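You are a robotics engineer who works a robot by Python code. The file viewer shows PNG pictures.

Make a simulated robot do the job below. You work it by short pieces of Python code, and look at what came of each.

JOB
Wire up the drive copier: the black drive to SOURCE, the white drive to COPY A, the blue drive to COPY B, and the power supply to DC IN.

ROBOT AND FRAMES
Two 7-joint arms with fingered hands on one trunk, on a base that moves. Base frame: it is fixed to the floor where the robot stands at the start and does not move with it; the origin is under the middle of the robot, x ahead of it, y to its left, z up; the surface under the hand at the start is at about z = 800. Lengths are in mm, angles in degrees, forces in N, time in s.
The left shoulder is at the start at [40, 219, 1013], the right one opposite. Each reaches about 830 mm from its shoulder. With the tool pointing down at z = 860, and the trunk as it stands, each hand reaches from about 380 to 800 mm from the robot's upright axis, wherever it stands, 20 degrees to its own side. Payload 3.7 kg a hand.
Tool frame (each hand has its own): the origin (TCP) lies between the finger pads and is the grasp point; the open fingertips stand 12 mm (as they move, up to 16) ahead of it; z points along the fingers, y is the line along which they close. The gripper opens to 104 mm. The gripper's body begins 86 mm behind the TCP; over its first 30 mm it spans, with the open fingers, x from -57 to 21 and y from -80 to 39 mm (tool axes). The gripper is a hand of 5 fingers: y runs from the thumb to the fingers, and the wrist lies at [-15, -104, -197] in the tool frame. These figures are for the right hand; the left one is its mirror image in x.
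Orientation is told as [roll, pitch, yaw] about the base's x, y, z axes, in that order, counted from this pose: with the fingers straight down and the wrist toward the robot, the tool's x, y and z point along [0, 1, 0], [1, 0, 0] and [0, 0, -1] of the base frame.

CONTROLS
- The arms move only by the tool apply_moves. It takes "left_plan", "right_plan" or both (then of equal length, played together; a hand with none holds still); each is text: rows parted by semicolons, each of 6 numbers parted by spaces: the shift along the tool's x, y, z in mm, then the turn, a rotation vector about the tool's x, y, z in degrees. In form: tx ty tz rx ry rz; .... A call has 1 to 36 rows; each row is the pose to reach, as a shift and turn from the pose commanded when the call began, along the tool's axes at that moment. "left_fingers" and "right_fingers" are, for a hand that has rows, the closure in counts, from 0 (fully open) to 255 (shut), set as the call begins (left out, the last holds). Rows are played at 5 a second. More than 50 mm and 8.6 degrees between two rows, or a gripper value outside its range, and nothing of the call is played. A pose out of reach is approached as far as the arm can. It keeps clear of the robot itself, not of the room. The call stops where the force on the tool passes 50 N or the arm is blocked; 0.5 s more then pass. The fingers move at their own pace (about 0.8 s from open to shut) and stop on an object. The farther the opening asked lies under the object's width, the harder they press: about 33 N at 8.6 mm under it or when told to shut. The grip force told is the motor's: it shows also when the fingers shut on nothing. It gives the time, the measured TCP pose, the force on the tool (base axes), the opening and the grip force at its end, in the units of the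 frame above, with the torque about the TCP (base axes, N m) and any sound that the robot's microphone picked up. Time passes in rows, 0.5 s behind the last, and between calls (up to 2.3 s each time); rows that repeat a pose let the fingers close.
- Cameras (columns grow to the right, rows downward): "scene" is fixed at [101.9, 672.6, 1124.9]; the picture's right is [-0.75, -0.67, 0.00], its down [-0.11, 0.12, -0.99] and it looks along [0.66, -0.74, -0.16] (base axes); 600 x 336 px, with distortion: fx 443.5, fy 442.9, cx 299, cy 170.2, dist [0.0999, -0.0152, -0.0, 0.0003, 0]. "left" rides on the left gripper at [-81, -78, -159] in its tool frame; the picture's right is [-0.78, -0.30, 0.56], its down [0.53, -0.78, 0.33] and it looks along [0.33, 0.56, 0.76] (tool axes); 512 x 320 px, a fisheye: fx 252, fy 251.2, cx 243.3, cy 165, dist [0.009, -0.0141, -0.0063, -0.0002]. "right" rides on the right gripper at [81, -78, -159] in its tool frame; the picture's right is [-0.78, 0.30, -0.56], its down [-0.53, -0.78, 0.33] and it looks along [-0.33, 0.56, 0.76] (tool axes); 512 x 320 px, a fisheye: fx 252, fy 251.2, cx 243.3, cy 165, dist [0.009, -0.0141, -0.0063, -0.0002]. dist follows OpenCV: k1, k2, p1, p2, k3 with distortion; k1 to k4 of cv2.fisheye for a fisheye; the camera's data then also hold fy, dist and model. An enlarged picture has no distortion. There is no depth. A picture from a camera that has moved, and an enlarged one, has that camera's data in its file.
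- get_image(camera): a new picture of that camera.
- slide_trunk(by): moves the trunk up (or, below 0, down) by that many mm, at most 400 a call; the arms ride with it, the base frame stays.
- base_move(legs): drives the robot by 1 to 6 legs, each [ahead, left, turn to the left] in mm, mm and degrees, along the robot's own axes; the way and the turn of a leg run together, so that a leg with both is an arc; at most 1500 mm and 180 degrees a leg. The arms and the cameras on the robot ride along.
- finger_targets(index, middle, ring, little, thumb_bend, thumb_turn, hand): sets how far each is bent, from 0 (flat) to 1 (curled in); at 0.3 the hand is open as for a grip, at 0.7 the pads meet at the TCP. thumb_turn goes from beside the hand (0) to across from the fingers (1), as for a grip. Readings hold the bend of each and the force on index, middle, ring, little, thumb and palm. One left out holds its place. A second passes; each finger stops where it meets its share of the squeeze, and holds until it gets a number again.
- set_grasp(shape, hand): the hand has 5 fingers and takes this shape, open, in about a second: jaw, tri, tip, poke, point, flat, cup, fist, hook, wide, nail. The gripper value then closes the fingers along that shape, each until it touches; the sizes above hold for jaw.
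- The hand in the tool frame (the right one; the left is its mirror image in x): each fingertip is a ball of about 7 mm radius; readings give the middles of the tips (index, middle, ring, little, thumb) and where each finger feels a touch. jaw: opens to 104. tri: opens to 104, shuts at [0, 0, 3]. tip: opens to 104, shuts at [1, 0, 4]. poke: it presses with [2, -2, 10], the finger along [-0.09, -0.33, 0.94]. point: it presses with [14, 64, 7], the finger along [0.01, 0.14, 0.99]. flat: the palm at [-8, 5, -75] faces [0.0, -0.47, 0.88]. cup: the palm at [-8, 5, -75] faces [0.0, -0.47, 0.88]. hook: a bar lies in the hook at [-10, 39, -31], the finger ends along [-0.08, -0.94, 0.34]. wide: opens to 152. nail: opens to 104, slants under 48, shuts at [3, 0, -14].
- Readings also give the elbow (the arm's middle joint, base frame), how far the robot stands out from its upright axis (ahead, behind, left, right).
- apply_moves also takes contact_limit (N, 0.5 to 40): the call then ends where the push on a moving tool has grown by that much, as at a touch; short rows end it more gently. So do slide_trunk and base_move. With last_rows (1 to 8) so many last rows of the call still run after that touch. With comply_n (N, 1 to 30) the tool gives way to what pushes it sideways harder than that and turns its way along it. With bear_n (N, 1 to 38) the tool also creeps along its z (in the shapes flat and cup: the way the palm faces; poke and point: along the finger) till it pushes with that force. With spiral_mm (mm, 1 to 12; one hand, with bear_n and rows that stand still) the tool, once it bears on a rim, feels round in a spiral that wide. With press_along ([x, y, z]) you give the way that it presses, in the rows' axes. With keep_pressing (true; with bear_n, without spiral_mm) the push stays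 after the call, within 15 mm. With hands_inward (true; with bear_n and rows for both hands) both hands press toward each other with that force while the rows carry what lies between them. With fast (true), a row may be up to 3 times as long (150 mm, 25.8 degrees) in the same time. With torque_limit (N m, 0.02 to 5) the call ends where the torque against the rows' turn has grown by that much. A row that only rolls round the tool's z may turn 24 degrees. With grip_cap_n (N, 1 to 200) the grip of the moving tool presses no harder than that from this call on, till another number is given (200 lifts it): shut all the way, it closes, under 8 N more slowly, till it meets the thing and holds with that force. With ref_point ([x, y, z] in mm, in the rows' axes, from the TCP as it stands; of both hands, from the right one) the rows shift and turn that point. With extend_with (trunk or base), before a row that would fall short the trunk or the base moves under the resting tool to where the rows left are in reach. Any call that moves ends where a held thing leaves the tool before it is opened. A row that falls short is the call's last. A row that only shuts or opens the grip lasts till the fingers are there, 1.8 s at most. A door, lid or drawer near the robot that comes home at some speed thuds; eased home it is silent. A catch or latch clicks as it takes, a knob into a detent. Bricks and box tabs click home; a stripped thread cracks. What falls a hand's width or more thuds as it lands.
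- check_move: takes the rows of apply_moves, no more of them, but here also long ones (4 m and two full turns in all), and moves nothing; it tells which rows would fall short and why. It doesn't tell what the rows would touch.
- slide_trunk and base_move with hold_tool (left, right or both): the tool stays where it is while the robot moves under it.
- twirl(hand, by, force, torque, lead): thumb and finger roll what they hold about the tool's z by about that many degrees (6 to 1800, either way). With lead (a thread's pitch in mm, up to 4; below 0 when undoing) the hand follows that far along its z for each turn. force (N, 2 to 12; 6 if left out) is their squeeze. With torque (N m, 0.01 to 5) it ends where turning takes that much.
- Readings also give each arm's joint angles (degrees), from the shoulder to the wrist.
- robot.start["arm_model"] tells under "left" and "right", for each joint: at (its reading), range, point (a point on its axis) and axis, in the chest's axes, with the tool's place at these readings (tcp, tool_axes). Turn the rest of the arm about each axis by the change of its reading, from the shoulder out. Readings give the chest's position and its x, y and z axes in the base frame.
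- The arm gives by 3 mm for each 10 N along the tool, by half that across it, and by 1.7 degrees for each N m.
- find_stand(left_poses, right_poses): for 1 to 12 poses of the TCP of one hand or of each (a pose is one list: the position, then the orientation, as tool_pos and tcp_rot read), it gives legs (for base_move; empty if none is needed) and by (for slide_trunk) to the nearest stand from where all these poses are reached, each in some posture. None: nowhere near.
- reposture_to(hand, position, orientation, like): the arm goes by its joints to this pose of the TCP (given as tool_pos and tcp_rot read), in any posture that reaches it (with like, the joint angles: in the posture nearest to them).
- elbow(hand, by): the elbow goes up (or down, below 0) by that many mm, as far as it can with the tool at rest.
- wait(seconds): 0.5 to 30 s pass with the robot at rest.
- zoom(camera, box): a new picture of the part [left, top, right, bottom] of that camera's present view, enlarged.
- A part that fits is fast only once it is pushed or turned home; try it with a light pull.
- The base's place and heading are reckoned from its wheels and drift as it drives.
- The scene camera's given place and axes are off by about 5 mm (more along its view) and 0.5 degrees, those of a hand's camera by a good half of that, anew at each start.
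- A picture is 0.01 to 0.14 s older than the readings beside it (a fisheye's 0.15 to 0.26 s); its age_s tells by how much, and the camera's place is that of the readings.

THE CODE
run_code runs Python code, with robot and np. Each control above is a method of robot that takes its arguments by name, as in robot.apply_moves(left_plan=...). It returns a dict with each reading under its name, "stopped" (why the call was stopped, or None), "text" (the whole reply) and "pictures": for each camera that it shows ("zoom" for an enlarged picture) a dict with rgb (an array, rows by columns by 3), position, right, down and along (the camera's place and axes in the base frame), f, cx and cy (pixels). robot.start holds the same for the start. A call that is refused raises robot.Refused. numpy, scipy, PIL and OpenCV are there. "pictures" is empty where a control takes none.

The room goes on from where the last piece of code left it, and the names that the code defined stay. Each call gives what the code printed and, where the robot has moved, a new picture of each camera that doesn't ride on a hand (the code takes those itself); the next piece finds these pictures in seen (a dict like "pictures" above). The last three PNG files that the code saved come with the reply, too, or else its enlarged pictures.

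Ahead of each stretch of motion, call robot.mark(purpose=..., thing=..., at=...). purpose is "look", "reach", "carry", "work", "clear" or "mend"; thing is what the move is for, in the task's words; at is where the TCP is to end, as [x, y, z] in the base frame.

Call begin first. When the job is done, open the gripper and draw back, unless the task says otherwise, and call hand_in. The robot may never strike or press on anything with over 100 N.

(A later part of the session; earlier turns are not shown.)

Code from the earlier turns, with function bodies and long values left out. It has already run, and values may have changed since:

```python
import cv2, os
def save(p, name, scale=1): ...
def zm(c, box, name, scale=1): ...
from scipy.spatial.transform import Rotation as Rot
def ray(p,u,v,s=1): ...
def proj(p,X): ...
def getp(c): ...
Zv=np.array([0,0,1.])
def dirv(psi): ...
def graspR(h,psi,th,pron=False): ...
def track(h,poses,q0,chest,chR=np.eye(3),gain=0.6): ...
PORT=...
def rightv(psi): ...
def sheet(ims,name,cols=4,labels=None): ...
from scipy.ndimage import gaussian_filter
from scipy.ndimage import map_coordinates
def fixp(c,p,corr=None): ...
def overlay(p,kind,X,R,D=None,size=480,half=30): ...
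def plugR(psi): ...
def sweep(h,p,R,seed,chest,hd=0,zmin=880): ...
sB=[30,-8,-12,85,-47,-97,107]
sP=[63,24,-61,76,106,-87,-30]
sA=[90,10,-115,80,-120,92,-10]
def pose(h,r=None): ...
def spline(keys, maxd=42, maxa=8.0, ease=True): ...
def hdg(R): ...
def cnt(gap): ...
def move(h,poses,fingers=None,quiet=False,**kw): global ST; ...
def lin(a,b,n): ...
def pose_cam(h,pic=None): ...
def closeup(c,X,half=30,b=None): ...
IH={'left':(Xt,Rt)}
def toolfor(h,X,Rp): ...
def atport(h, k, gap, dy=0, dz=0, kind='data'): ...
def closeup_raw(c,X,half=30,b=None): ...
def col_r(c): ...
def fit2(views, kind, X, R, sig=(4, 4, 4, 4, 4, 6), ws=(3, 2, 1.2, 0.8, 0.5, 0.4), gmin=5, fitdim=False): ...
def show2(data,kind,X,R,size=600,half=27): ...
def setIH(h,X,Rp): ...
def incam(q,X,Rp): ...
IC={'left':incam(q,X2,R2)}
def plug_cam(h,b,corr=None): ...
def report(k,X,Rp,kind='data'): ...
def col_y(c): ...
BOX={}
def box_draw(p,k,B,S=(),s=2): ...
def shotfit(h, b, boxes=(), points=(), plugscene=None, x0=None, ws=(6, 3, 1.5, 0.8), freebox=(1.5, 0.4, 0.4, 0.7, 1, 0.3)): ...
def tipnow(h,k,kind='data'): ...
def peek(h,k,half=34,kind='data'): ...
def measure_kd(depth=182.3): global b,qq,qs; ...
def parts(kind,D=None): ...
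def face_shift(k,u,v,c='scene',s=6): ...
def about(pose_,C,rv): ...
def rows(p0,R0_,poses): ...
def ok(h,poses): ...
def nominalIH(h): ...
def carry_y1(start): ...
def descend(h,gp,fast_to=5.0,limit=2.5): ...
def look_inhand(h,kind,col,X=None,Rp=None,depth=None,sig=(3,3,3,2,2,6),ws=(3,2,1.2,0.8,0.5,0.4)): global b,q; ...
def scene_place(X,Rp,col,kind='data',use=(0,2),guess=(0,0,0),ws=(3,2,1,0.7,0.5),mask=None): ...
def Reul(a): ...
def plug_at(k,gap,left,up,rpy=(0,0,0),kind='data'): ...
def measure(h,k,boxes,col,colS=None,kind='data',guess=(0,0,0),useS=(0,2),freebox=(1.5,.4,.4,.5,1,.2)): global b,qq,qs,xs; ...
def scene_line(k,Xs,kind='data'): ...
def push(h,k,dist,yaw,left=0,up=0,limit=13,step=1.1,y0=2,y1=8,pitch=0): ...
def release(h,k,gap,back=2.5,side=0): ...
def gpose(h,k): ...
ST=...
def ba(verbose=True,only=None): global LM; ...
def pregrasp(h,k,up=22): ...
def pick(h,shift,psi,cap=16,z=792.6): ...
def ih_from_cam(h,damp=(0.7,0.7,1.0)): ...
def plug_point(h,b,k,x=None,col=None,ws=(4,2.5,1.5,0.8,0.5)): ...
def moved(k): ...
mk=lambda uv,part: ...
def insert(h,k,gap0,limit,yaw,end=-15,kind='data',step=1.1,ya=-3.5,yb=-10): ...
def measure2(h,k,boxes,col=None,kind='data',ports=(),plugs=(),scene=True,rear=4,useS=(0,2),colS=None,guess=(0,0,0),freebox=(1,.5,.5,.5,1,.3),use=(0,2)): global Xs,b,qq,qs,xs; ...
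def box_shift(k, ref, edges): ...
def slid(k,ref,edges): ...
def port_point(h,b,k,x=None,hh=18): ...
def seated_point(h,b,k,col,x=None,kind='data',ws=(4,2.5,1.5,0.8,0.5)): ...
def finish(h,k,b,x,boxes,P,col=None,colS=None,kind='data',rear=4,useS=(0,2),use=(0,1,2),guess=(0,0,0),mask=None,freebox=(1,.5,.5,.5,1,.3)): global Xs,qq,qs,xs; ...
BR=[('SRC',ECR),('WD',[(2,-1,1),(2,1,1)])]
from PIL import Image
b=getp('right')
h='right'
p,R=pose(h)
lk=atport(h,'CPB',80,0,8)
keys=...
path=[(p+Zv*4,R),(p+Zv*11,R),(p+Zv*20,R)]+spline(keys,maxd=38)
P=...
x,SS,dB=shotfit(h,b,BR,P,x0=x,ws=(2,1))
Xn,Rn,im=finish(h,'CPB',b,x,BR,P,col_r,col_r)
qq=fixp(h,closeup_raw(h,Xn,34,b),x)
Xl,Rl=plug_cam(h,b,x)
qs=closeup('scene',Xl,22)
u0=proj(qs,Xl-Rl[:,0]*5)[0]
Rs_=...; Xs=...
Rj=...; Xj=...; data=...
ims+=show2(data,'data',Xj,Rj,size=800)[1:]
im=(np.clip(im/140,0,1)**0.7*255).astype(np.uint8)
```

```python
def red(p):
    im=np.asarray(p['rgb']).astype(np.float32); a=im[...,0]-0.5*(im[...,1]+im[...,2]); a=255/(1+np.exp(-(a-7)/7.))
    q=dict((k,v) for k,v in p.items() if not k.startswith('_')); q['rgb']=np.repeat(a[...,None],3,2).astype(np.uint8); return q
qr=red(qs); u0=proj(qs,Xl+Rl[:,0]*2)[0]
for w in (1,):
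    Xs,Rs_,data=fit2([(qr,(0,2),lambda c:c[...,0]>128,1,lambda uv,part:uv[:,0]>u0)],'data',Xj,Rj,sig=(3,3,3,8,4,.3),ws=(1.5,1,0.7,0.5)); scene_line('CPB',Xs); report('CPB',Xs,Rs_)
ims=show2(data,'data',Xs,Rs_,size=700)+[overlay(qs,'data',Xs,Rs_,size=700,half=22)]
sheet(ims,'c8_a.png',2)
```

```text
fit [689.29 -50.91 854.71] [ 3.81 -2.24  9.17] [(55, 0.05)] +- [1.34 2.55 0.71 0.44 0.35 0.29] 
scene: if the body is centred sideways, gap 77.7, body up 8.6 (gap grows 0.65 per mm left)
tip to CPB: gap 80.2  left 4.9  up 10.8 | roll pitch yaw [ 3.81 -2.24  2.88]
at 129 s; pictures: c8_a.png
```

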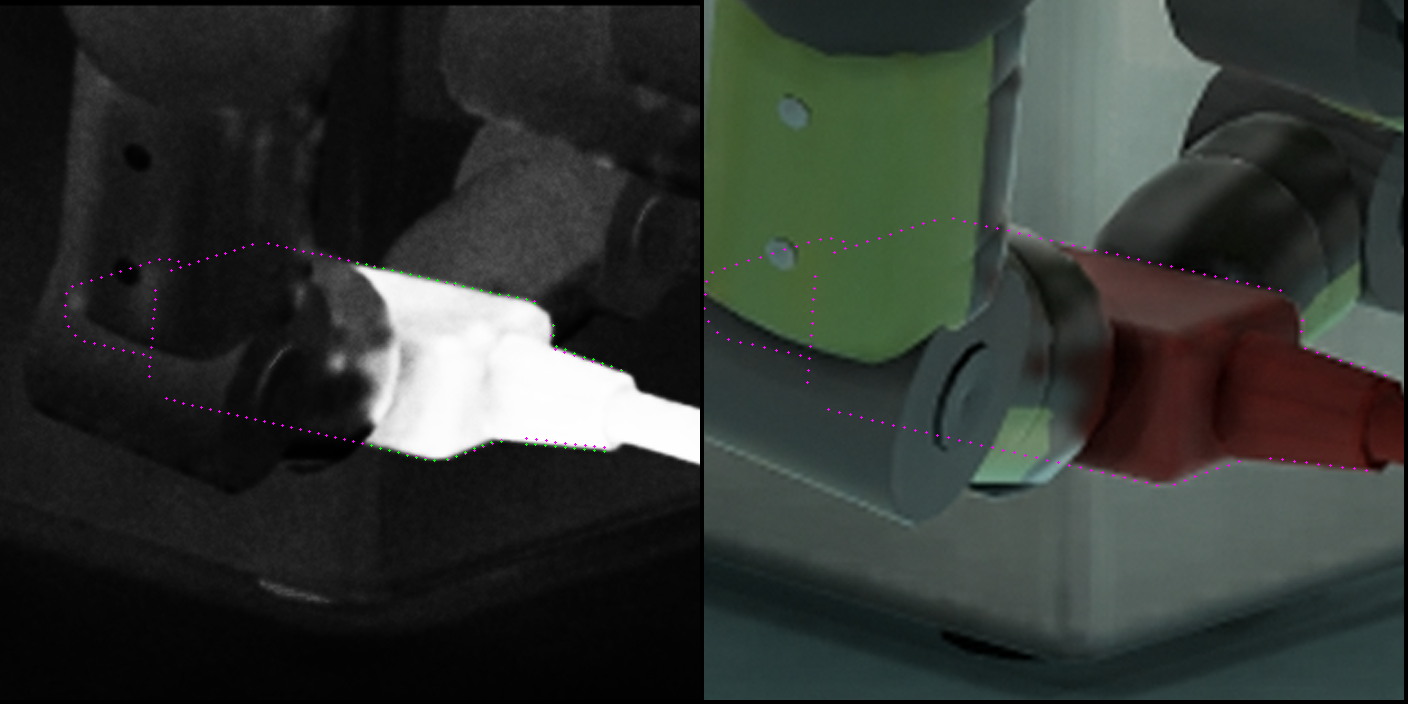

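```python
IC[h]=incam(qq,Xj,plugR(PORT['CPB'][1])@Reul((4.0,-2.5,2.8)))
setIH(h,*plug_at('CPB',79.7,4.2,10.9,(3.5,-1.3,2.7)))
p,R=pose(h); e=atport(h,'CPB',5.5)
path=spline([(p,R),atport(h,'CPB',40,0.8,3),atport(h,'CPB',14),e],maxd=16)
print(len(path))
r=move(h,path,contact_limit=None) if False else move(h,path)
b=getp(h); save(b,'c9_b.png',2)
x,SS,dB=shotfit(h,b,BR,ws=(7,4,2,1)); ims=[box_draw(fixp(h,b,x),'SRC',BOX['SRC']+dB[:6],SS[0])]
Image.fromarray(ims[0]).save('c9_a.png')
```

```text
in hand [  5.45  -1.79 -12.66]
7
t 131.2 stopped: None | chest [244.3, 47.5, 1217.5] robot [242.9, 47.3, 0.1]
  right [761.0, -49.7, 830.7] [6.9, -2.7, -85.6] F [-0.3, -0.6, -0.7] Tq [-0.02, 0.0, 0.0] gap 10.0 grip 16.3 
    q [82.9, 1.9, -120.0, 68.6, -107.7, 93.6, -19.2] elbow [599.2, -166.9, 1168.0] tips [5.9, 11.0, -13.5] [5.2, -15.3, -14.5] ff [13.4, 0.1, 0.0, 0.0, 13.4, 0.0]
  > right_touch: [[5.0, 7.0, -11.0], -, -, -, [4.0, -10.5, -12.4]]
  > right joints allow a turn about the tool's z of: [210.0, -150.0]
  err [ 0.84 -0.44 -1.02] [ 0.25 -0.18 -0.27]
shot [ 2.41  1.29  0.08 -0.22  0.17  0.08] +- [0.72 1.11 1.81 0.38 0.29 0.16] box [ 0.   -0.   -0.   -0.04  0.    0.01  0.03 -0.01 -0.    0.   -0.    0.  ] [(34, 0.11), (35, 0.16)] points [] scene []
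at 131 s; pictures: scene, c9_b.png, c9_a.png
```

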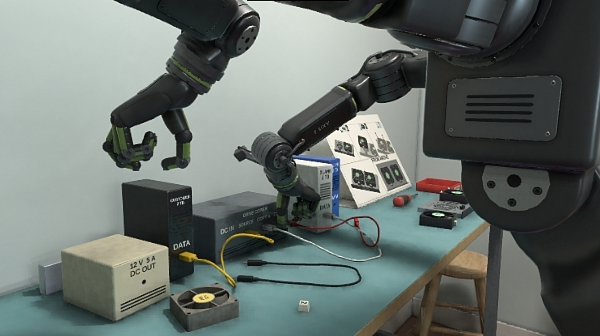

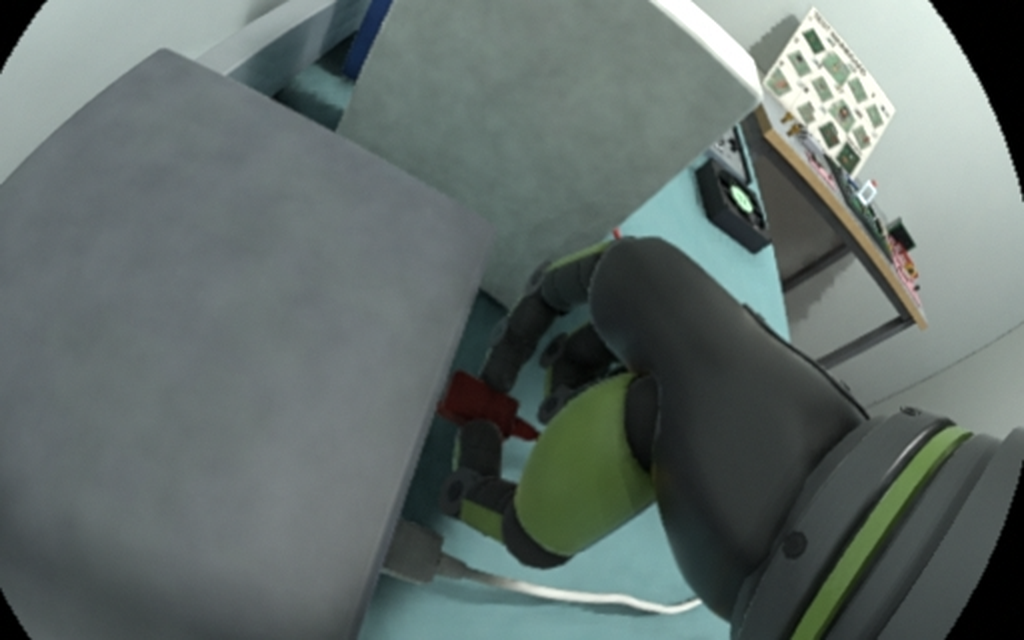

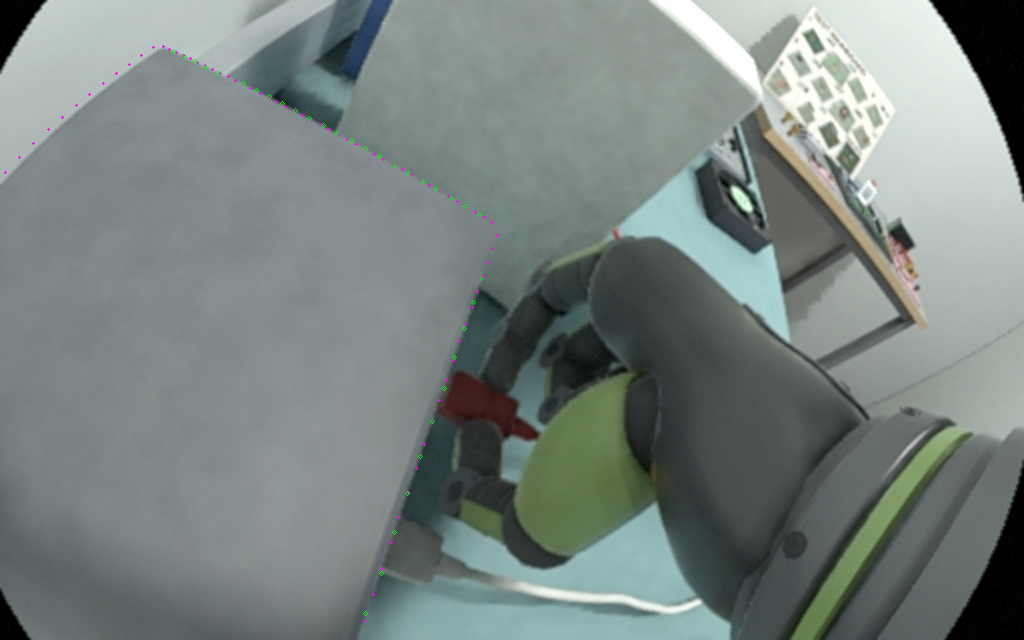

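```python
P,ims=seated_point(h,b,'CPA',None,x)
x,SS,dB=shotfit(h,b,BR,P,x0=x,ws=(2,1))
Xl,Rl=plug_cam(h,b,x); report('CPB',Xl,Rl)
qq=fixp(h,closeup_raw(h,Xl,34,b),x)
Xl,Rl,data=fit2([(qq,(0,2),col_r,1,None)],'data',Xl,Rl,sig=(2,2,0.3,1,1,4),ws=(2.5,1.5,1,0.7,0.5)); report('CPB',Xl,Rl); ims+=show2(data,'data',Xl,Rl)
c,Rc=incam(qq,Xl,Rl); print('range',np.linalg.norm(c))
qs=closeup('scene',Xl,22); qr=red(qs); u0=proj(qs,Xl+Rl[:,0]*0)[0]
Xs,Rs_,data=fit2([(qr,(0,2),lambda c:c[...,0]>128,1,lambda uv,part:uv[:,0]>u0)],'data',Xl,Rl,sig=(3,3,3,5,3,.3),ws=(2.5,1.5,1,0.7,0.5)); scene_line('CPB',Xs); report('CPB',Xs,Rs_)
ims+=show2(data,'data',Xs,Rs_)+[overlay(qs,'data',Xs,Rs_,size=600,half=22)]
xs,_,_=shotfit(h,b,BR,P,(c,Xs),x0=x,ws=(1.5,1)); IC[h]=(c,Rc); Xn,Rn=plug_cam(h,b,xs); report('CPB',Xn,Rn)
sheet([cv2.resize(i,(500,500)) for i in ims],'c10_a.png',2)
```

```text
fit [770.96  12.66 844.81] [1.   0.29 6.88] [(69, 0.11)] +- [0.06 0.06 0.05 0.46 0.49 0.26] 
shot [ 2.09  1.52  1.96 -0.08  0.14  0.33] +- [0.75 1.1  0.91 0.38 0.29 0.13] box [-0.    0.    0.04 -0.29  0.    0.05 -0.52 -0.05  0.    0.   -0.    0.03] [(33, 0.2), (35, 0.3)] points [1.0] scene []
tip to CPB: gap 6.8  left -1.9  up -4.4 | roll pitch yaw [ 0.65 -1.82 -0.26]
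fit [762.9  -48.26 839.72] [ 0.66 -1.53  6.11] [(58, 0.06)] +- [0.17 0.19 0.29 0.99 0.8  0.52] 
tip to CPB: gap 6.7  left -1.7  up -4.5 | roll pitch yaw [ 0.66 -1.53 -0.18]
range 182.44913954116973
fit [764.41 -47.54 843.1 ] [ 0.83 -1.28  6.1 ] [(49, 0.05)] +- [1.66 2.31 0.84 0.53 0.39 0.3 ] 
scene: if the body is centred sideways, gap 5.9, body up -1.3 (gap grows 0.74 per mm left)
tip to CPB: gap 5.1  left -1.2  up -1.2 | roll pitch yaw [ 0.83 -1.28 -0.19]
shot [ 1.13  0.14 -1.21 -0.21  0.66  0.38] +- [0.76 1.13 0.41 0.38 0.27 0.13] box [-0.01 -0.    0.4   1.27  0.   -0.12 -0.02 -0.14  0.    0.   -0.    0.07] [(33, 0.25), (35, 0.39)] points [1.5] scene [1.4]
tip to CPB: gap 5.9  left -0.9  up -1.4 | roll pitch yaw [ 0.51 -1.12 -0.5 ]
at 131 s; pictures: c10_a.png
```

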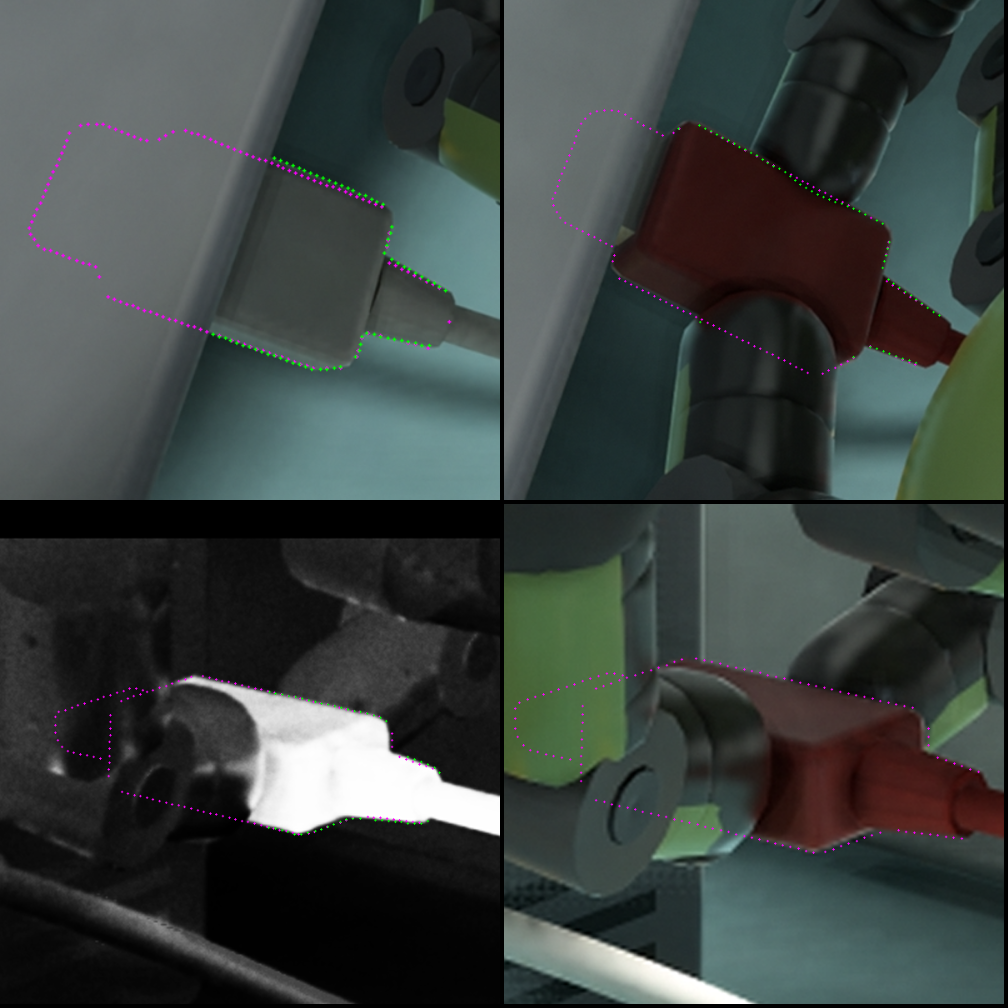

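```python
def insert2(h,k,gap0,limit,yaw,end=-16,kind='data',step=1.1,ya=-3,yb=-10.5,piv=9):
    gs=list(np.arange(gap0-1.5,1.5,-1.6))+list(np.arange(0.8,end-0.01,-step)); O,ps=PORT[k]; C=O-dirv(ps)*piv
    path=[about(atport(h,k,g,kind=kind),C,Zv*yaw*np.clip((g-ya)/(yb-ya),0,1)) for g in gs]
    path[0]=lin(pose(h),path[0],[0.8])[0]
    r=move(h,path+[path[-1]],contact_limit=limit); tipnow(h,k,kind); return r
setIH(h,*plug_at('CPB',5.6,-0.55,-1.1,(0.7,-1.0,-0.3)))
robot.mark(purpose='work',thing='red cable plug into COPY B',at=[float(v) for v in atport(h,'CPB',-9)[0]])
r=insert2(h,'CPB',5.6,13,-7.5)
```

```text
in hand [  4.55  -1.96 -12.28]
t 135.0 stopped: stopped in row 17 (right hand): the force on the tool changed by as much as was asked; the commanded pose now lies on the row's line, as far along as the tool got | chest [245.7, 46.8, 1220.0] robot [243.1, 47.3, 0.2]
  right [773.9, -45.7, 832.2] [5.8, -3.6, -92.4] F [-0.1, 2.0, 0.7] Tq [0.02, 0.0, 0.08] gap 10.6 grip 16.2 
    q [77.3, -0.8, -111.0, 56.4, -112.1, 100.1, -23.3] elbow [589.1, -150.5, 1142.5] tips [5.9, 11.0, -13.5] [4.4, -14.6, -15.0] ff [15.4, 0.0, 0.0, 0.0, 17.3, 0.0]
  > right_touch: [[2.9, 6.9, -10.0], -, -, -, [2.1, -10.0, -10.9]]
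  > right joints allow a turn about the tool's z of: [40.0, -140.0]
  > heard: snap
  > stopped in row 17 (right hand): the force on the tool changed by as much as was asked; the commanded pose now lies on the row's line, as far along as the tool got
  err [-7.68  1.28 -0.08] [-0.17  0.13  0.35]
tip to CPB: gap -8.0  left -0.9  up -0.1 | roll pitch yaw [-0.17  0.12 -7.15]
at 135 s; pictures: scene
```

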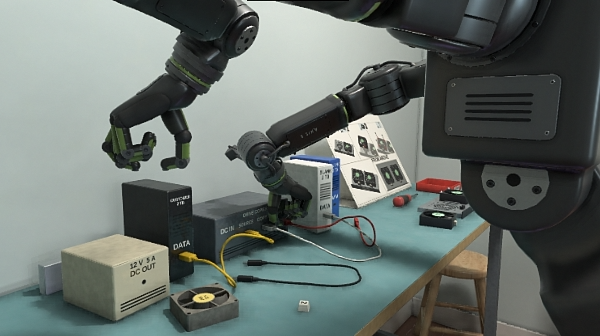

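```python
b=getp('right')
q=closeup('right',PORT['CPB'][0]+np.array([-18,28,0]),50,b); save(q,'c11_a.png',1.4)
qs=closeup('scene',np.array([690,-200,825.]),130); save(qs,'c11_b.png',2)
moved('r1')
```

```text
r1 moved in scene view -8.0 1.35 0.56
at 135 s; pictures: c11_a.png, c11_b.png
```

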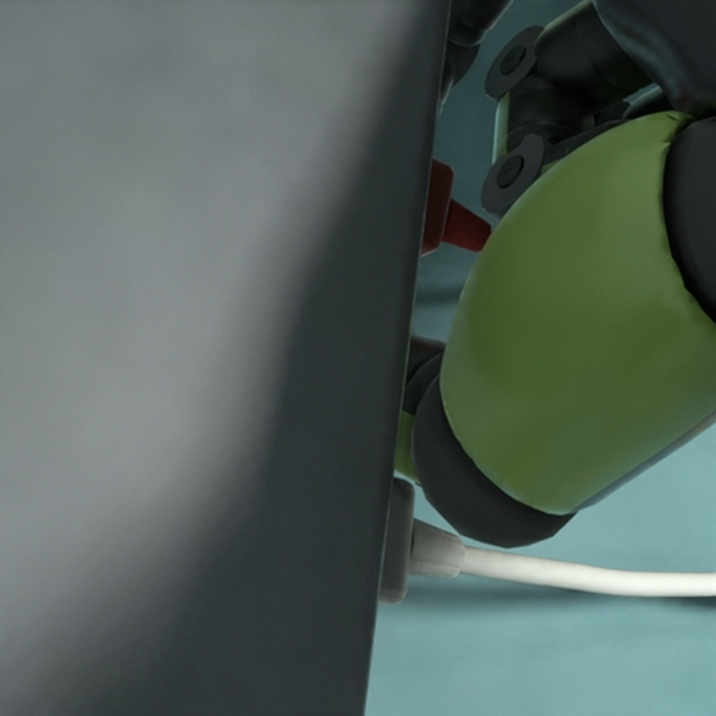

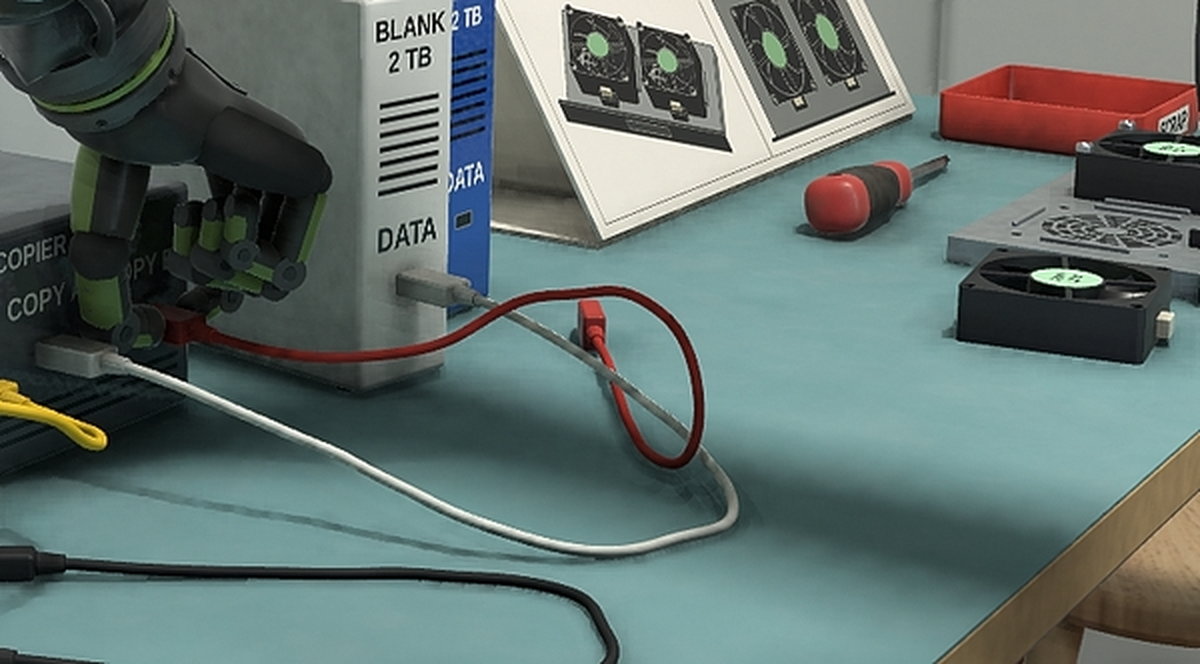

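```python
h='right'; p,R=pose(h); O,ps=PORT['CPB']; d=dirv(ps)
Rs=graspR(h,ps-3,8); Ri=lambda t:lin((p,R),(p,Rs),[t])[0][1]
p1=p-d*2.5+rightv(ps)*1.5
rel=[(p-d*1.2+rightv(ps)*0.8,R),(p1,Ri(0.3)),(p1-d*1+Zv*3,Ri(0.7)),(p1-d*3+Zv*13,Rs),(p1-d*9+Zv*32,Rs)]
keys=[rel[-1],(np.array([735,-55,915.]),graspR(h,0,8)),(np.array([660,-130,985.]),graspR(h,-10,8)),(np.array([585,-290,1030.]),graspR(h,-25,8))]
trav=spline(keys,maxd=45)
print(len(trav),ok(h,rel+trav))
T=track(h,rel+trav,ST['right_joint angles'],np.array(ST['chest position']))
for t in T[::2]: print(np.round(t[0]),round(t[1],1),round(t[3]),t[4])
```

```text
every row is in reach
10 True
[  79.   -2. -116.   57. -107.   98.  -22.] 0.0 17 [ 593.5  -143.87 1152.39]
[  81.    2. -116.   65. -109.   95.  -20.] 0.0 20 [ 596.72 -165.63 1162.42]
[  86.    5. -117.   74. -106.   94.  -18.] 0.0 21 [ 600.66 -181.59 1191.35]
[  97.    8. -120.   86.  -96.   96.  -10.] 0.0 19 [ 599.97 -196.44 1248.93]
[ 108.   16. -122.  103.  -86.   97.    1.] 0.0 18 [ 582.41 -242.48 1305.39]
[ 114.   29. -124.  117.  -84.   99.    6.] 0.0 16 [ 549.   -310.98 1328.25]
[ 118.   46. -125.  125.  -86.  105.    6.] 0.0 10 [ 494.32 -387.88 1321.44]
[ 120.   56. -125.  127.  -89.  110.    3.] 0.0 5 [ 456.41 -424.51 1306.93]
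at 135 s; pictures: scene
```

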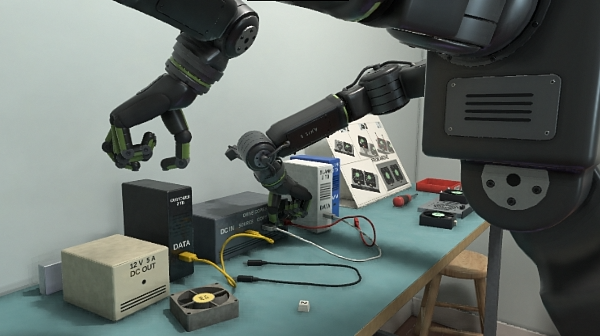

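```python
keys=[rel[-1],(np.array([732,-56,912.]),graspR(h,0,8)),(np.array([655,-115,955.]),graspR(h,-8,8)),(np.array([555,-215,965.]),graspR(h,-20,8))]
trav=spline(keys,maxd=45)
if ok(h,rel+trav):
    robot.mark(purpose='clear',thing='red cable plug in COPY B',at=[float(v) for v in trav[-1][0]])
    r=move(h,rel,cnt(18))
    r=move(h,trav,cnt(24))
    b=getp(h); save(b,'c12_a.png',2)
    q=closeup(h,np.array([680,-190,825.]),130,b); save(q,'c12_b.png',2)
    qs=closeup('scene',np.array([700,-170,825.]),130); save(qs,'c12_c.png',2)
```

```text
every row is in reach
t 136.5 stopped: None | chest [244.3, 47.4, 1222.6] robot [242.8, 47.2, 0.1]
  right [764.3, -50.7, 867.0] [7.9, -0.2, -87.2] F [-0.4, 0.1, 0.4] Tq [0.01, -0.02, 0.0] gap 18.2 grip 0.2 
    q [82.8, 6.7, -111.1, 73.4, -111.7, 98.9, -19.1] elbow [595.4, -190.2, 1175.6] tips [3.1, 16.9, -14.1] [2.7, -17.0, -15.2] ff [0.1, 0.0, 0.1, 0.1, 0.0, 0.1]
  > right joints allow a turn about the tool's z of: [210.0, -150.0]
  err [ 1.67 -2.25  2.8 ] [-0.21  0.09 -0.49]
t 138.9 stopped: None | chest [243.2, 45.8, 1220.8] robot [242.9, 47.3, 0.1]
  right [554.9, -214.3, 962.9] [7.9, 0.0, -109.6] F [0.8, 1.1, 0.2] Tq [-0.03, -0.01, 0.01] gap 24.0 grip 0.1 
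    q [107.7, 40.1, -124.9, 132.7, -90.1, 101.2, 21.5] elbow [525.6, -366.6, 1289.7] tips [2.1, 18.9, -13.8] [1.2, -20.5, -14.9] ff [0.1, 0.1, 0.0, 0.0, 0.0, 0.1]
  > right joints allow a turn about the tool's z of: [200.0, -30.0]
  err [-0.1  0.7 -2.1] [0.03 0.09 0.4 ]
at 139 s; pictures: scene, c12_a.png, c12_b.png, c12_c.png
```

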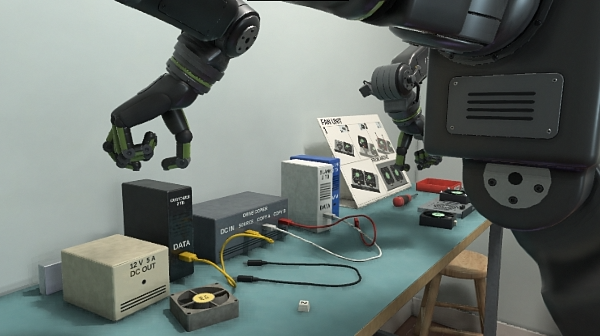

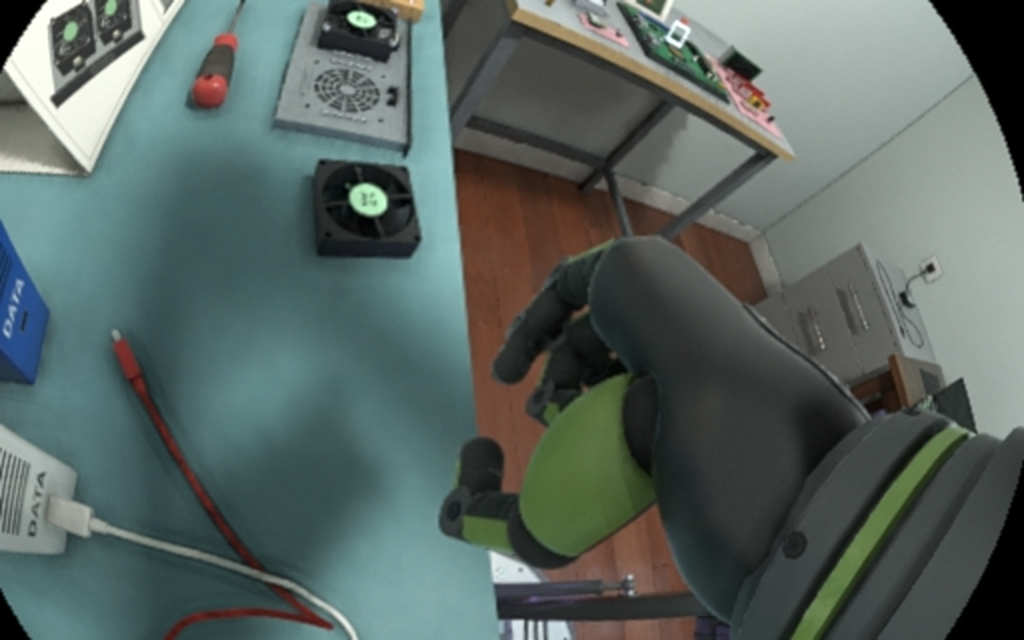

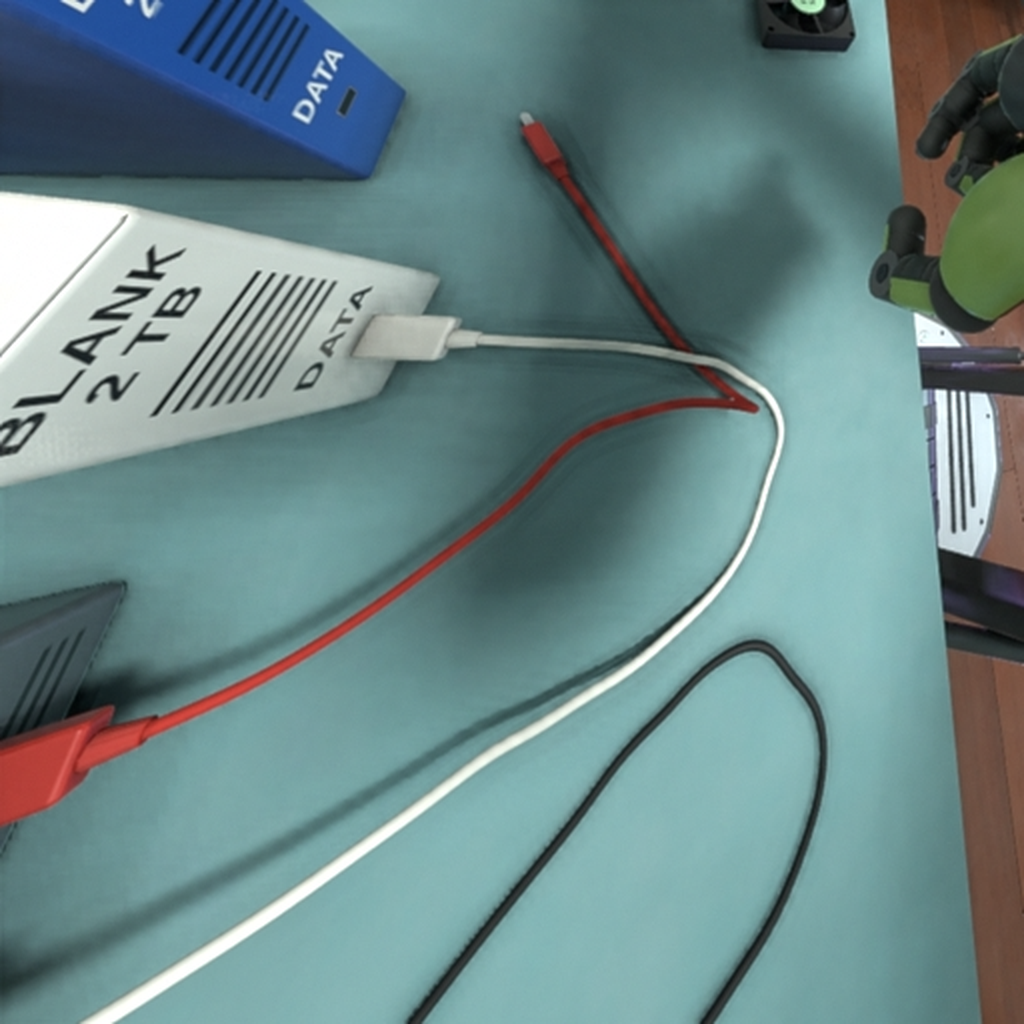

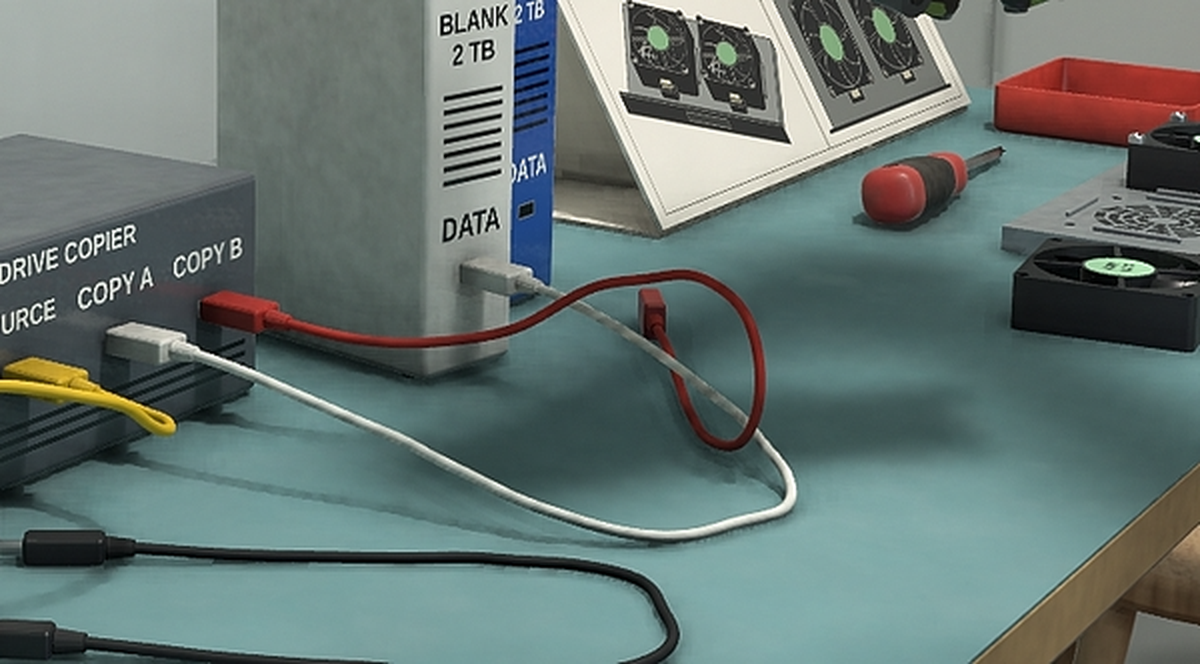

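```python
from scipy.ndimage import distance_transform_edt
from scipy.interpolate import CubicSpline
qa=q; qb=qs
ua=np.array([(155,727),(260,678),(380,603),(500,513),(575,440),(640,412),(705,403),(752,407),(735,395),(705,373),(660,322),(610,243),(562,175)])/2
ub=np.array([(292,322),(360,340),(440,343),(520,325),(575,297),(625,280),(680,274),(730,298),(757,350),(760,400),(748,435),(730,446),(705,432),(685,390),(662,340)])/2
def hit(p,u,z):
    o,d=ray(p,*u); return o+d*(z-o[2])/d[2]
def redmask(p):
    im=np.asarray(p['rgb']).astype(np.float32); return (im[...,0]-0.5*(im[...,1]+im[...,2]))>18
Ma,Mb=redmask(qa),redmask(qb)
sd=lambda M:distance_transform_edt(~M)-distance_transform_edt(M)
Da,Db=gaussian_filter(sd(Ma),1),gaussian_filter(sd(Mb),1)
# start: along each scene ray, the depth at which the hand picture is red
prev=None; pts=[]
for u in ub:
    o,d=ray(qb,*u); ts=np.arange(850,1250,1.0); X=o+ts[:,None]*d; X=X[X[:,2]>799]
    uv=proj(qa,X); dd=map_coordinates(Da,[uv[:,1],uv[:,0]],order=1,mode='constant',cval=99)
    loc=[i for i in range(1,len(dd)-1) if dd[i]<=dd[i-1] and dd[i]<dd[i+1] and dd[i]<4]
    print(u*2,[(np.round(X[i]).tolist(),round(dd[i],1)) for i in loc])
```

```text
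[292. 322.] [([754.0, -50.0, 844.0], np.float64(-3.5))]
[360. 340.] [([726.0, -59.0, 840.0], np.float64(-2.7))]
[440. 343.] [([701.0, -77.0, 840.0], np.float64(-2.2))]
[520. 325.] [([678.0, -98.0, 847.0], np.float64(-2.0))]
[575. 297.] [([665.0, -115.0, 857.0], np.float64(-2.2))]
[625. 280.] [([648.0, -124.0, 866.0], np.float64(-2.1))]
[680. 274.] [([626.0, -128.0, 871.0], np.float64(-2.0)), ([662.0, -183.0, 854.0], np.float64(-1.8)), ([664.0, -187.0, 853.0], np.float64(-1.9)), ([668.0, -192.0, 851.0], np.float64(-1.6))]
[730. 298.] [([603.0, -127.0, 866.0], np.float64(-3.4))]
[757. 350.] [([587.0, -122.0, 851.0], np.float64(1.2))]
[760. 400.] [([583.0, -119.0, 833.0], np.float64(1.6))]
[748. 435.] [([587.0, -118.0, 819.0], np.float64(-2.3))]
[730. 446.] [([596.0, -121.0, 812.0], np.float64(-3.3))]
[705. 432.] [([608.0, -121.0, 815.0], np.float64(-2.1)), ([618.0, -137.0, 809.0], np.float64(0.3)), ([625.0, -148.0, 804.0], np.float64(0.0))]
[685. 390.] [([618.0, -123.0, 828.0], np.float64(-2.2)), ([647.0, -167.0, 812.0], np.float64(-1.9))]
[662. 340.] [([630.0, -124.0, 845.0], np.float64(-2.0)), ([690.0, -213.0, 814.0], np.float64(-1.6)), ([691.0, -216.0, 813.0], np.float64(-1.7)), ([696.0, -222.0, 811.0], np.float64(-2.0)), ([718.0, -256.0, 799.0], np.float64(1.8))]
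at 139 s; pictures: none, as the robot has not moved
```

```python
def roll_of(P,d0,d1):
    P=np.array(P,float); t=np.r_[0,np.cumsum(np.linalg.norm(np.diff(P,axis=0),axis=1))]
    cs=CubicSpline(t,P,bc_type=((1,d0),(1,d1))); T=cs(np.linspace(0,t[-1],600),1); T/=np.linalg.norm(T,axis=1)[:,None]
    u=np.array([0,0,1.])
    for a,b_ in zip(T[:-1],T[1:]):
        u=Rot.from_rotvec(np.cross(a,b_)).apply(u)
    left=np.cross(Zv,T[-1]); return np.degrees(np.arctan2(-u@left,u[2])),t[-1]
# the plug standing on its side
qh=closeup('right',np.array([722,-270,808.]),32,b); qs2=closeup('scene',np.array([722,-270,808.]),32)
for u in [(562,175),(610,243),(660,322),(705,373)]: print(u,hit(qa,np.array(u)/2,807.7),hit(qa,np.array(u)/2,804))
X0=hit(qa,np.array([543,143])/2,807.7); print(X0)
Rs0=plugR(-50)@Reul((90,0,0))
X1,R1,data=fit2([(red(qh),(0,2),lambda c:c[...,0]>128,1,None)],'data',X0,Rs0,sig=(5,5,.1,5,1,10),ws=(3,2,1,0.7)); ims=[overlay(qh,'data',X1,R1,size=600)]
X2,R2,data=fit2([(red(qs2),(0,2),lambda c:c[...,0]>128,1,None)],'data',X1,R1,sig=(5,5,.1,5,1,3),ws=(3,2,1,0.7)); ims+=[overlay(qs2,'data',X2,R2,size=600)]
sheet(ims,'c13_a.png',2)
P_=[(754,-49,844.5),(726,-59,840),(701,-77,840),(678,-98,847),(665,-115,857),(648,-124,866),(626,-128,871),(603,-127,866),(587,-122,851),(583,-119,833),(587,-118,819),(596,-121,812),(620,-141,806),(660,-188,805),(703,-243,807.5)]
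print(roll_of(P_,-dirv(6.3),dirv(-52)))
```

```text
(562, 175) [ 715.5  -243.23  807.7 ] [ 716.41 -244.21  804.  ]
(610, 243) [ 680.14 -205.1   807.7 ] [ 680.65 -205.63  804.  ]
(660, 322) [ 643.13 -161.86  807.7 ] [ 643.21 -161.9   804.  ]
(705, 373) [ 612.94 -134.48  807.7 ] [ 612.68 -134.2   804.  ]
[ 730.72 -261.8   807.7 ]
fit [ 728.01 -258.27  813.79] [ 89.04  -2.1  -50.05] [(116, 0.03)] +- [0.58 1.11 0.06 0.45 0.23 5.65] 
fit [ 719.78 -248.37  819.42] [ 79.98  -2.68 -50.92] [(45, 0.22)] +- [1.52 0.46 0.1  0.94 0.42 2.75] 
(np.float64(-168.58901314694108), np.float64(415.08473568016177))
at 139 s; pictures: c13_a.png
```

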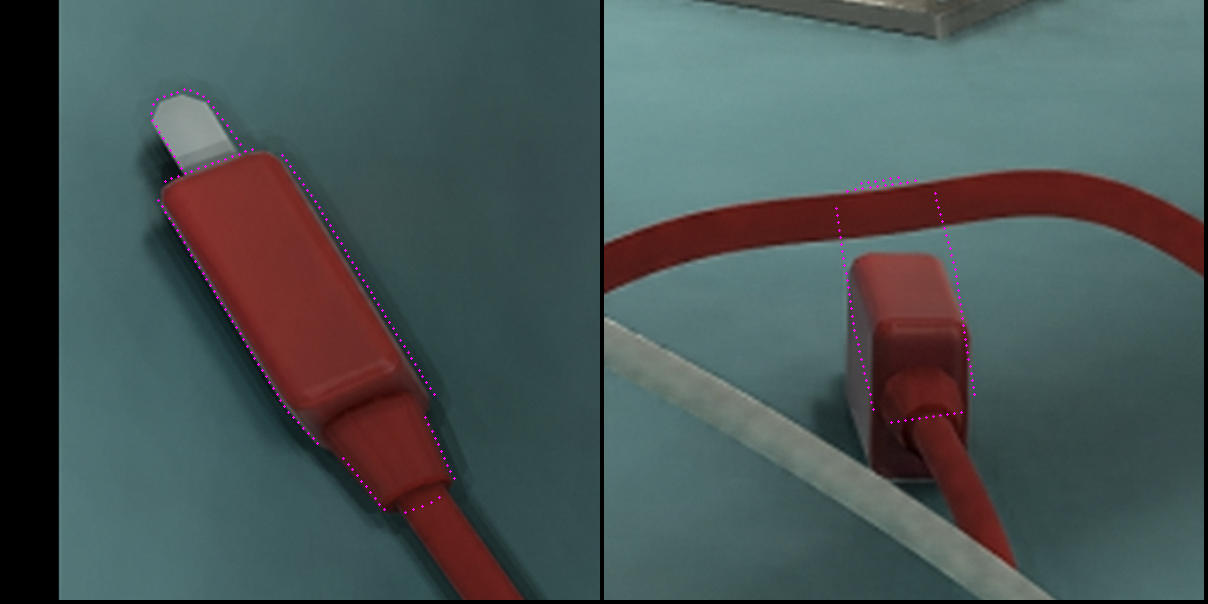

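```python
X0=np.array([730.7,-261.8,807.7])
X1,R1,data=fit2([(qh,(0,1,2),col_r,1,None)],'data',X0,Rs0,sig=(5,.05,5,1,10,.5),ws=(3,2,1,0.7)); ims=[overlay(qh,'data',X1,R1,size=500)]
v0=proj(qs2,X1+Zv*13)[1]
X2,R2,data=fit2([(red(qs2),(0,),lambda c:c[...,0]>128,1,None)],'data',X1,R1,sig=(5,.05,5,2,1,.5),ws=(2,1.5,1,0.7)); ims+=[overlay(qs2,'data',X2,R2,size=500)]
print(hdg(R1))
# the index finger and knuckles in the tool frame, from the hand picture
pc,Rc=pose_cam('right',b); bq=fixp('right',b)
def ontool(u,x0):
    o,d=ray(bq,*u,s=2); o=Rc.T@(o-pc); d=Rc.T@d; return o+d*(x0-o[0])/d[0]
qf=closeup('right',pc+Rc@np.array([5,30,-45.]),55,b)
im=np.asarray(qf['rgb']).astype(np.uint8); im=((im/255.)**0.55*255).astype(np.uint8); im=cv2.resize(im,None,fx=2,fy=2,interpolation=cv2.INTER_CUBIC)
for y in range(0,71,10):
    for z in range(-110,1,10):
        u=(proj(qf,pc+Rc@np.array([5.,y,z]))+0.5)*2-0.5; cv2.circle(im,tuple(int(v) for v in u),2,(255,0,255),-1)
        if y in(0,50): cv2.putText(im,f'{y},{z}',tuple(int(v) for v in u+3),0,0.4,(255,255,0),1)
Image.fromarray(im).save('c14_b.png'); sheet(ims,'c14_a.png',2)
print(BOX['BD'],BOX['WD'],PORT['BD'],PORT['WD'])
```

```text
fit [ 729.99 -260.01  807.7 ] [ 91.17  -0.34 -49.62] [(130, 0.07)] +- [0.07 0.05 0.02 0.19 0.12 0.47] 
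fit [ 729.65 -264.04  807.66] [ 89.2   -1.41 -49.68] [(55, 0.06)] +- [0.31 0.05 0.06 0.57 0.29 0.32] 
-49.617211055927726
[130.12  28.36  27.41 122.15  41.36   4.11] [130.12  28.36  27.41 122.15  41.36   4.11] [array([ 797.07, -258.75,  844.81]), np.float64(6.240776412459991)] [array([ 749.1 , -158.73,  844.78]), np.float64(-2.859223587540009)]
at 139 s; pictures: c14_b.png, c14_a.png
```

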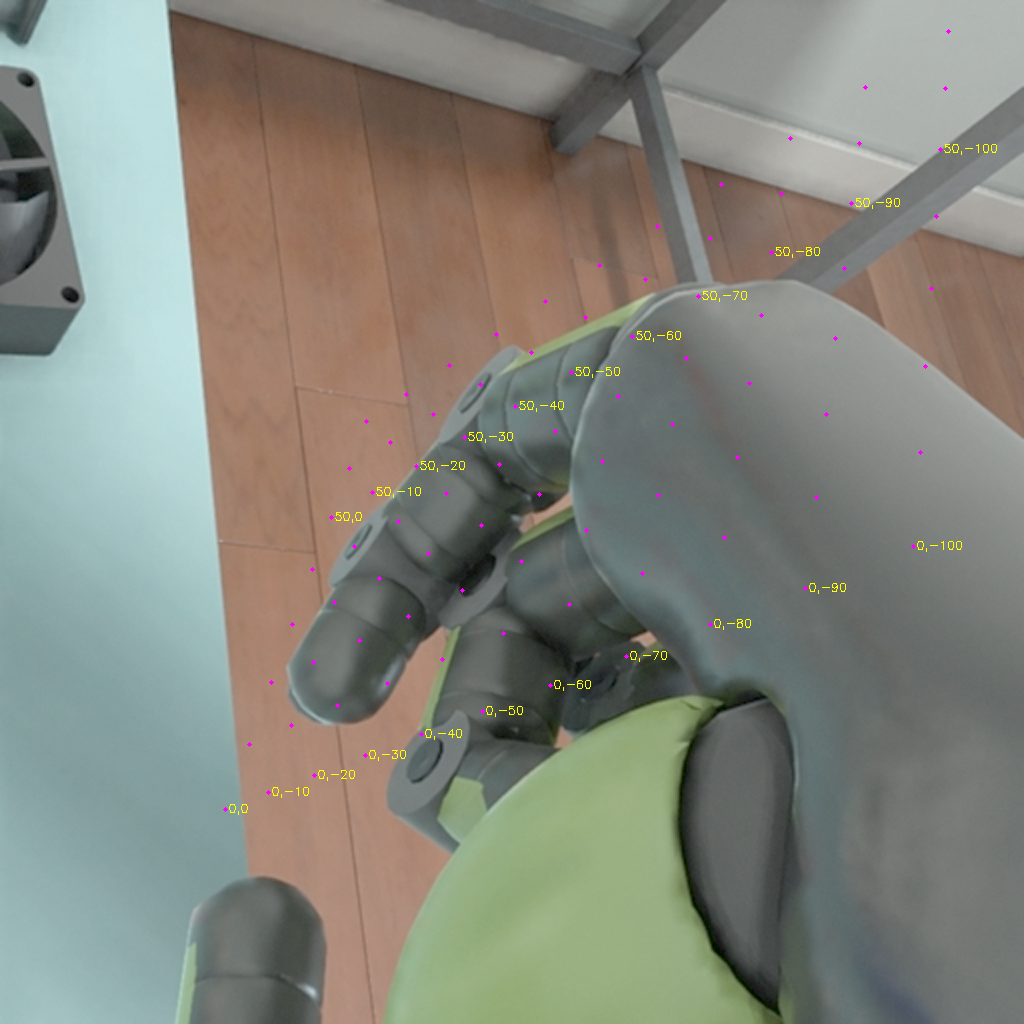

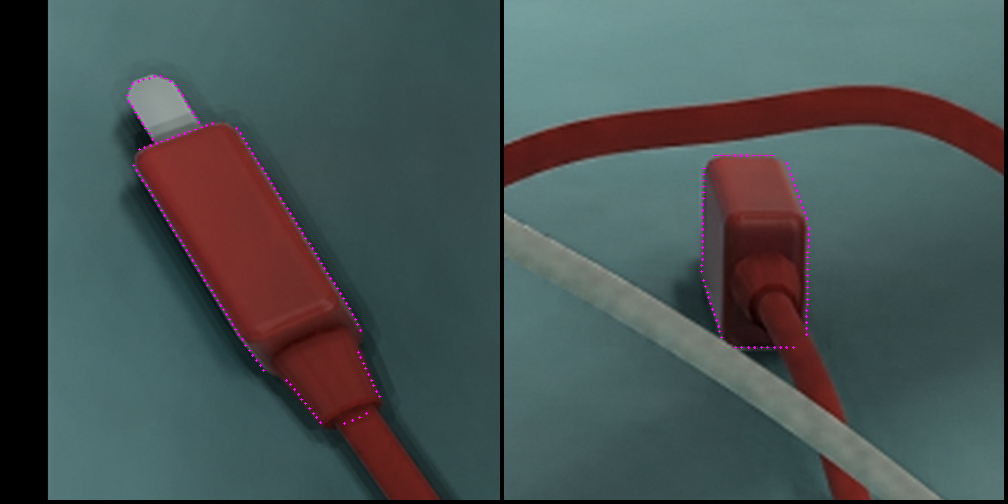

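```python
print(sA,sB,sP)
nominalIH('left')
tg={'r1':toolfor('left',np.array([739.7,-255,804.6]),plugR(-45)),'BD':atport('left','BD',-9),'BD+8':about(atport('left','BD',-9),PORT['BD'][0],Zv*8),
    'k1':gpose('left','k1'),'PSU':about(atport('left','PSU',-9,kind='dc'),PORT['PSU'][0],Zv*6),'k2':toolfor('left',np.array([716.5,105.6,804.6]),plugR(41.8)),'DC':about(atport('left','DCIN',-9,kind='dc'),PORT['DCIN'][0],Zv*6)}
for (bx,by,hd) in [(243,-150,0),(243,-220,0),(243,-280,0),(243,-330,0),(243,-150,-15),(243,-220,-15),(243,-100,-25),(200,-280,0)]:
    ch=np.array([bx,by,1218.]); out=[]
    for k,(p_,R_) in tg.items():
        m=[sweep('left',p_,R_,s,ch,hd)[0] for s in (sB,sA)]; out.append(f'{k} {m[0]:.0f}/{m[1]:.0f}')
    print(bx,by,hd,' | '.join(out))
zm('scene',[380,200,560,336],'c15_a.png',2)
```

```text
[90, 10, -115, 80, -120, 92, -10] [30, -8, -12, 85, -47, -97, 107] [63, 24, -61, 76, 106, -87, -30]
243 -150 0 r1 9/9 | BD -99/-99 | BD+8 -99/-99 | k1 8/24 | PSU 23/31 | k2 4/23 | DC 11/25
243 -220 0 r1 22/21 | BD -99/-99 | BD+8 -99/-99 | k1 13/26 | PSU 30/37 | k2 9/25 | DC 16/27
243 -280 0 r1 30/29 | BD 9/9 | BD+8 2/2 | k1 17/28 | PSU 39/39 | k2 14/27 | DC 20/30
243 -330 0 r1 31/27 | BD 11/18 | BD+8 10/15 | k1 22/30 | PSU 46/41 | k2 17/28 | DC 24/33
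243 -150 -15 r1 24/24 | BD -99/-99 | BD+8 -99/-99 | k1 9/25 | PSU 26/34 | k2 5/25 | DC 12/24
243 -220 -15 r1 22/27 | BD 6/18 | BD+8 5/16 | k1 14/27 | PSU 35/36 | k2 11/26 | DC 18/27
243 -100 -25 r1 21/27 | BD -99/-99 | BD+8 -99/-99 | k1 7/25 | PSU 23/35 | k2 5/26 | DC 11/22
200 -280 0 r1 30/27 | BD -99/-99 | BD+8 -99/-99 | k1 19/29 | PSU 42/42 | k2 16/27 | DC 24/32
c15_a.png 2.47 times; it has an f, cx and cy of its own (332, 600, 3) {'position': array([ 101.9,  672.6, 1124.9]), 'right': array([-0.75, -0.67,  0.  ]), 'down': array([-0.11,  0.12, -0.99]), 'along': array([ 0.66, -0.74, -0.16]), 'f': 1094.8, 'cx': -110.6, 'cy': -71.4, 'age_s': 0.024}
at 139 s; pictures: c15_a.png
```

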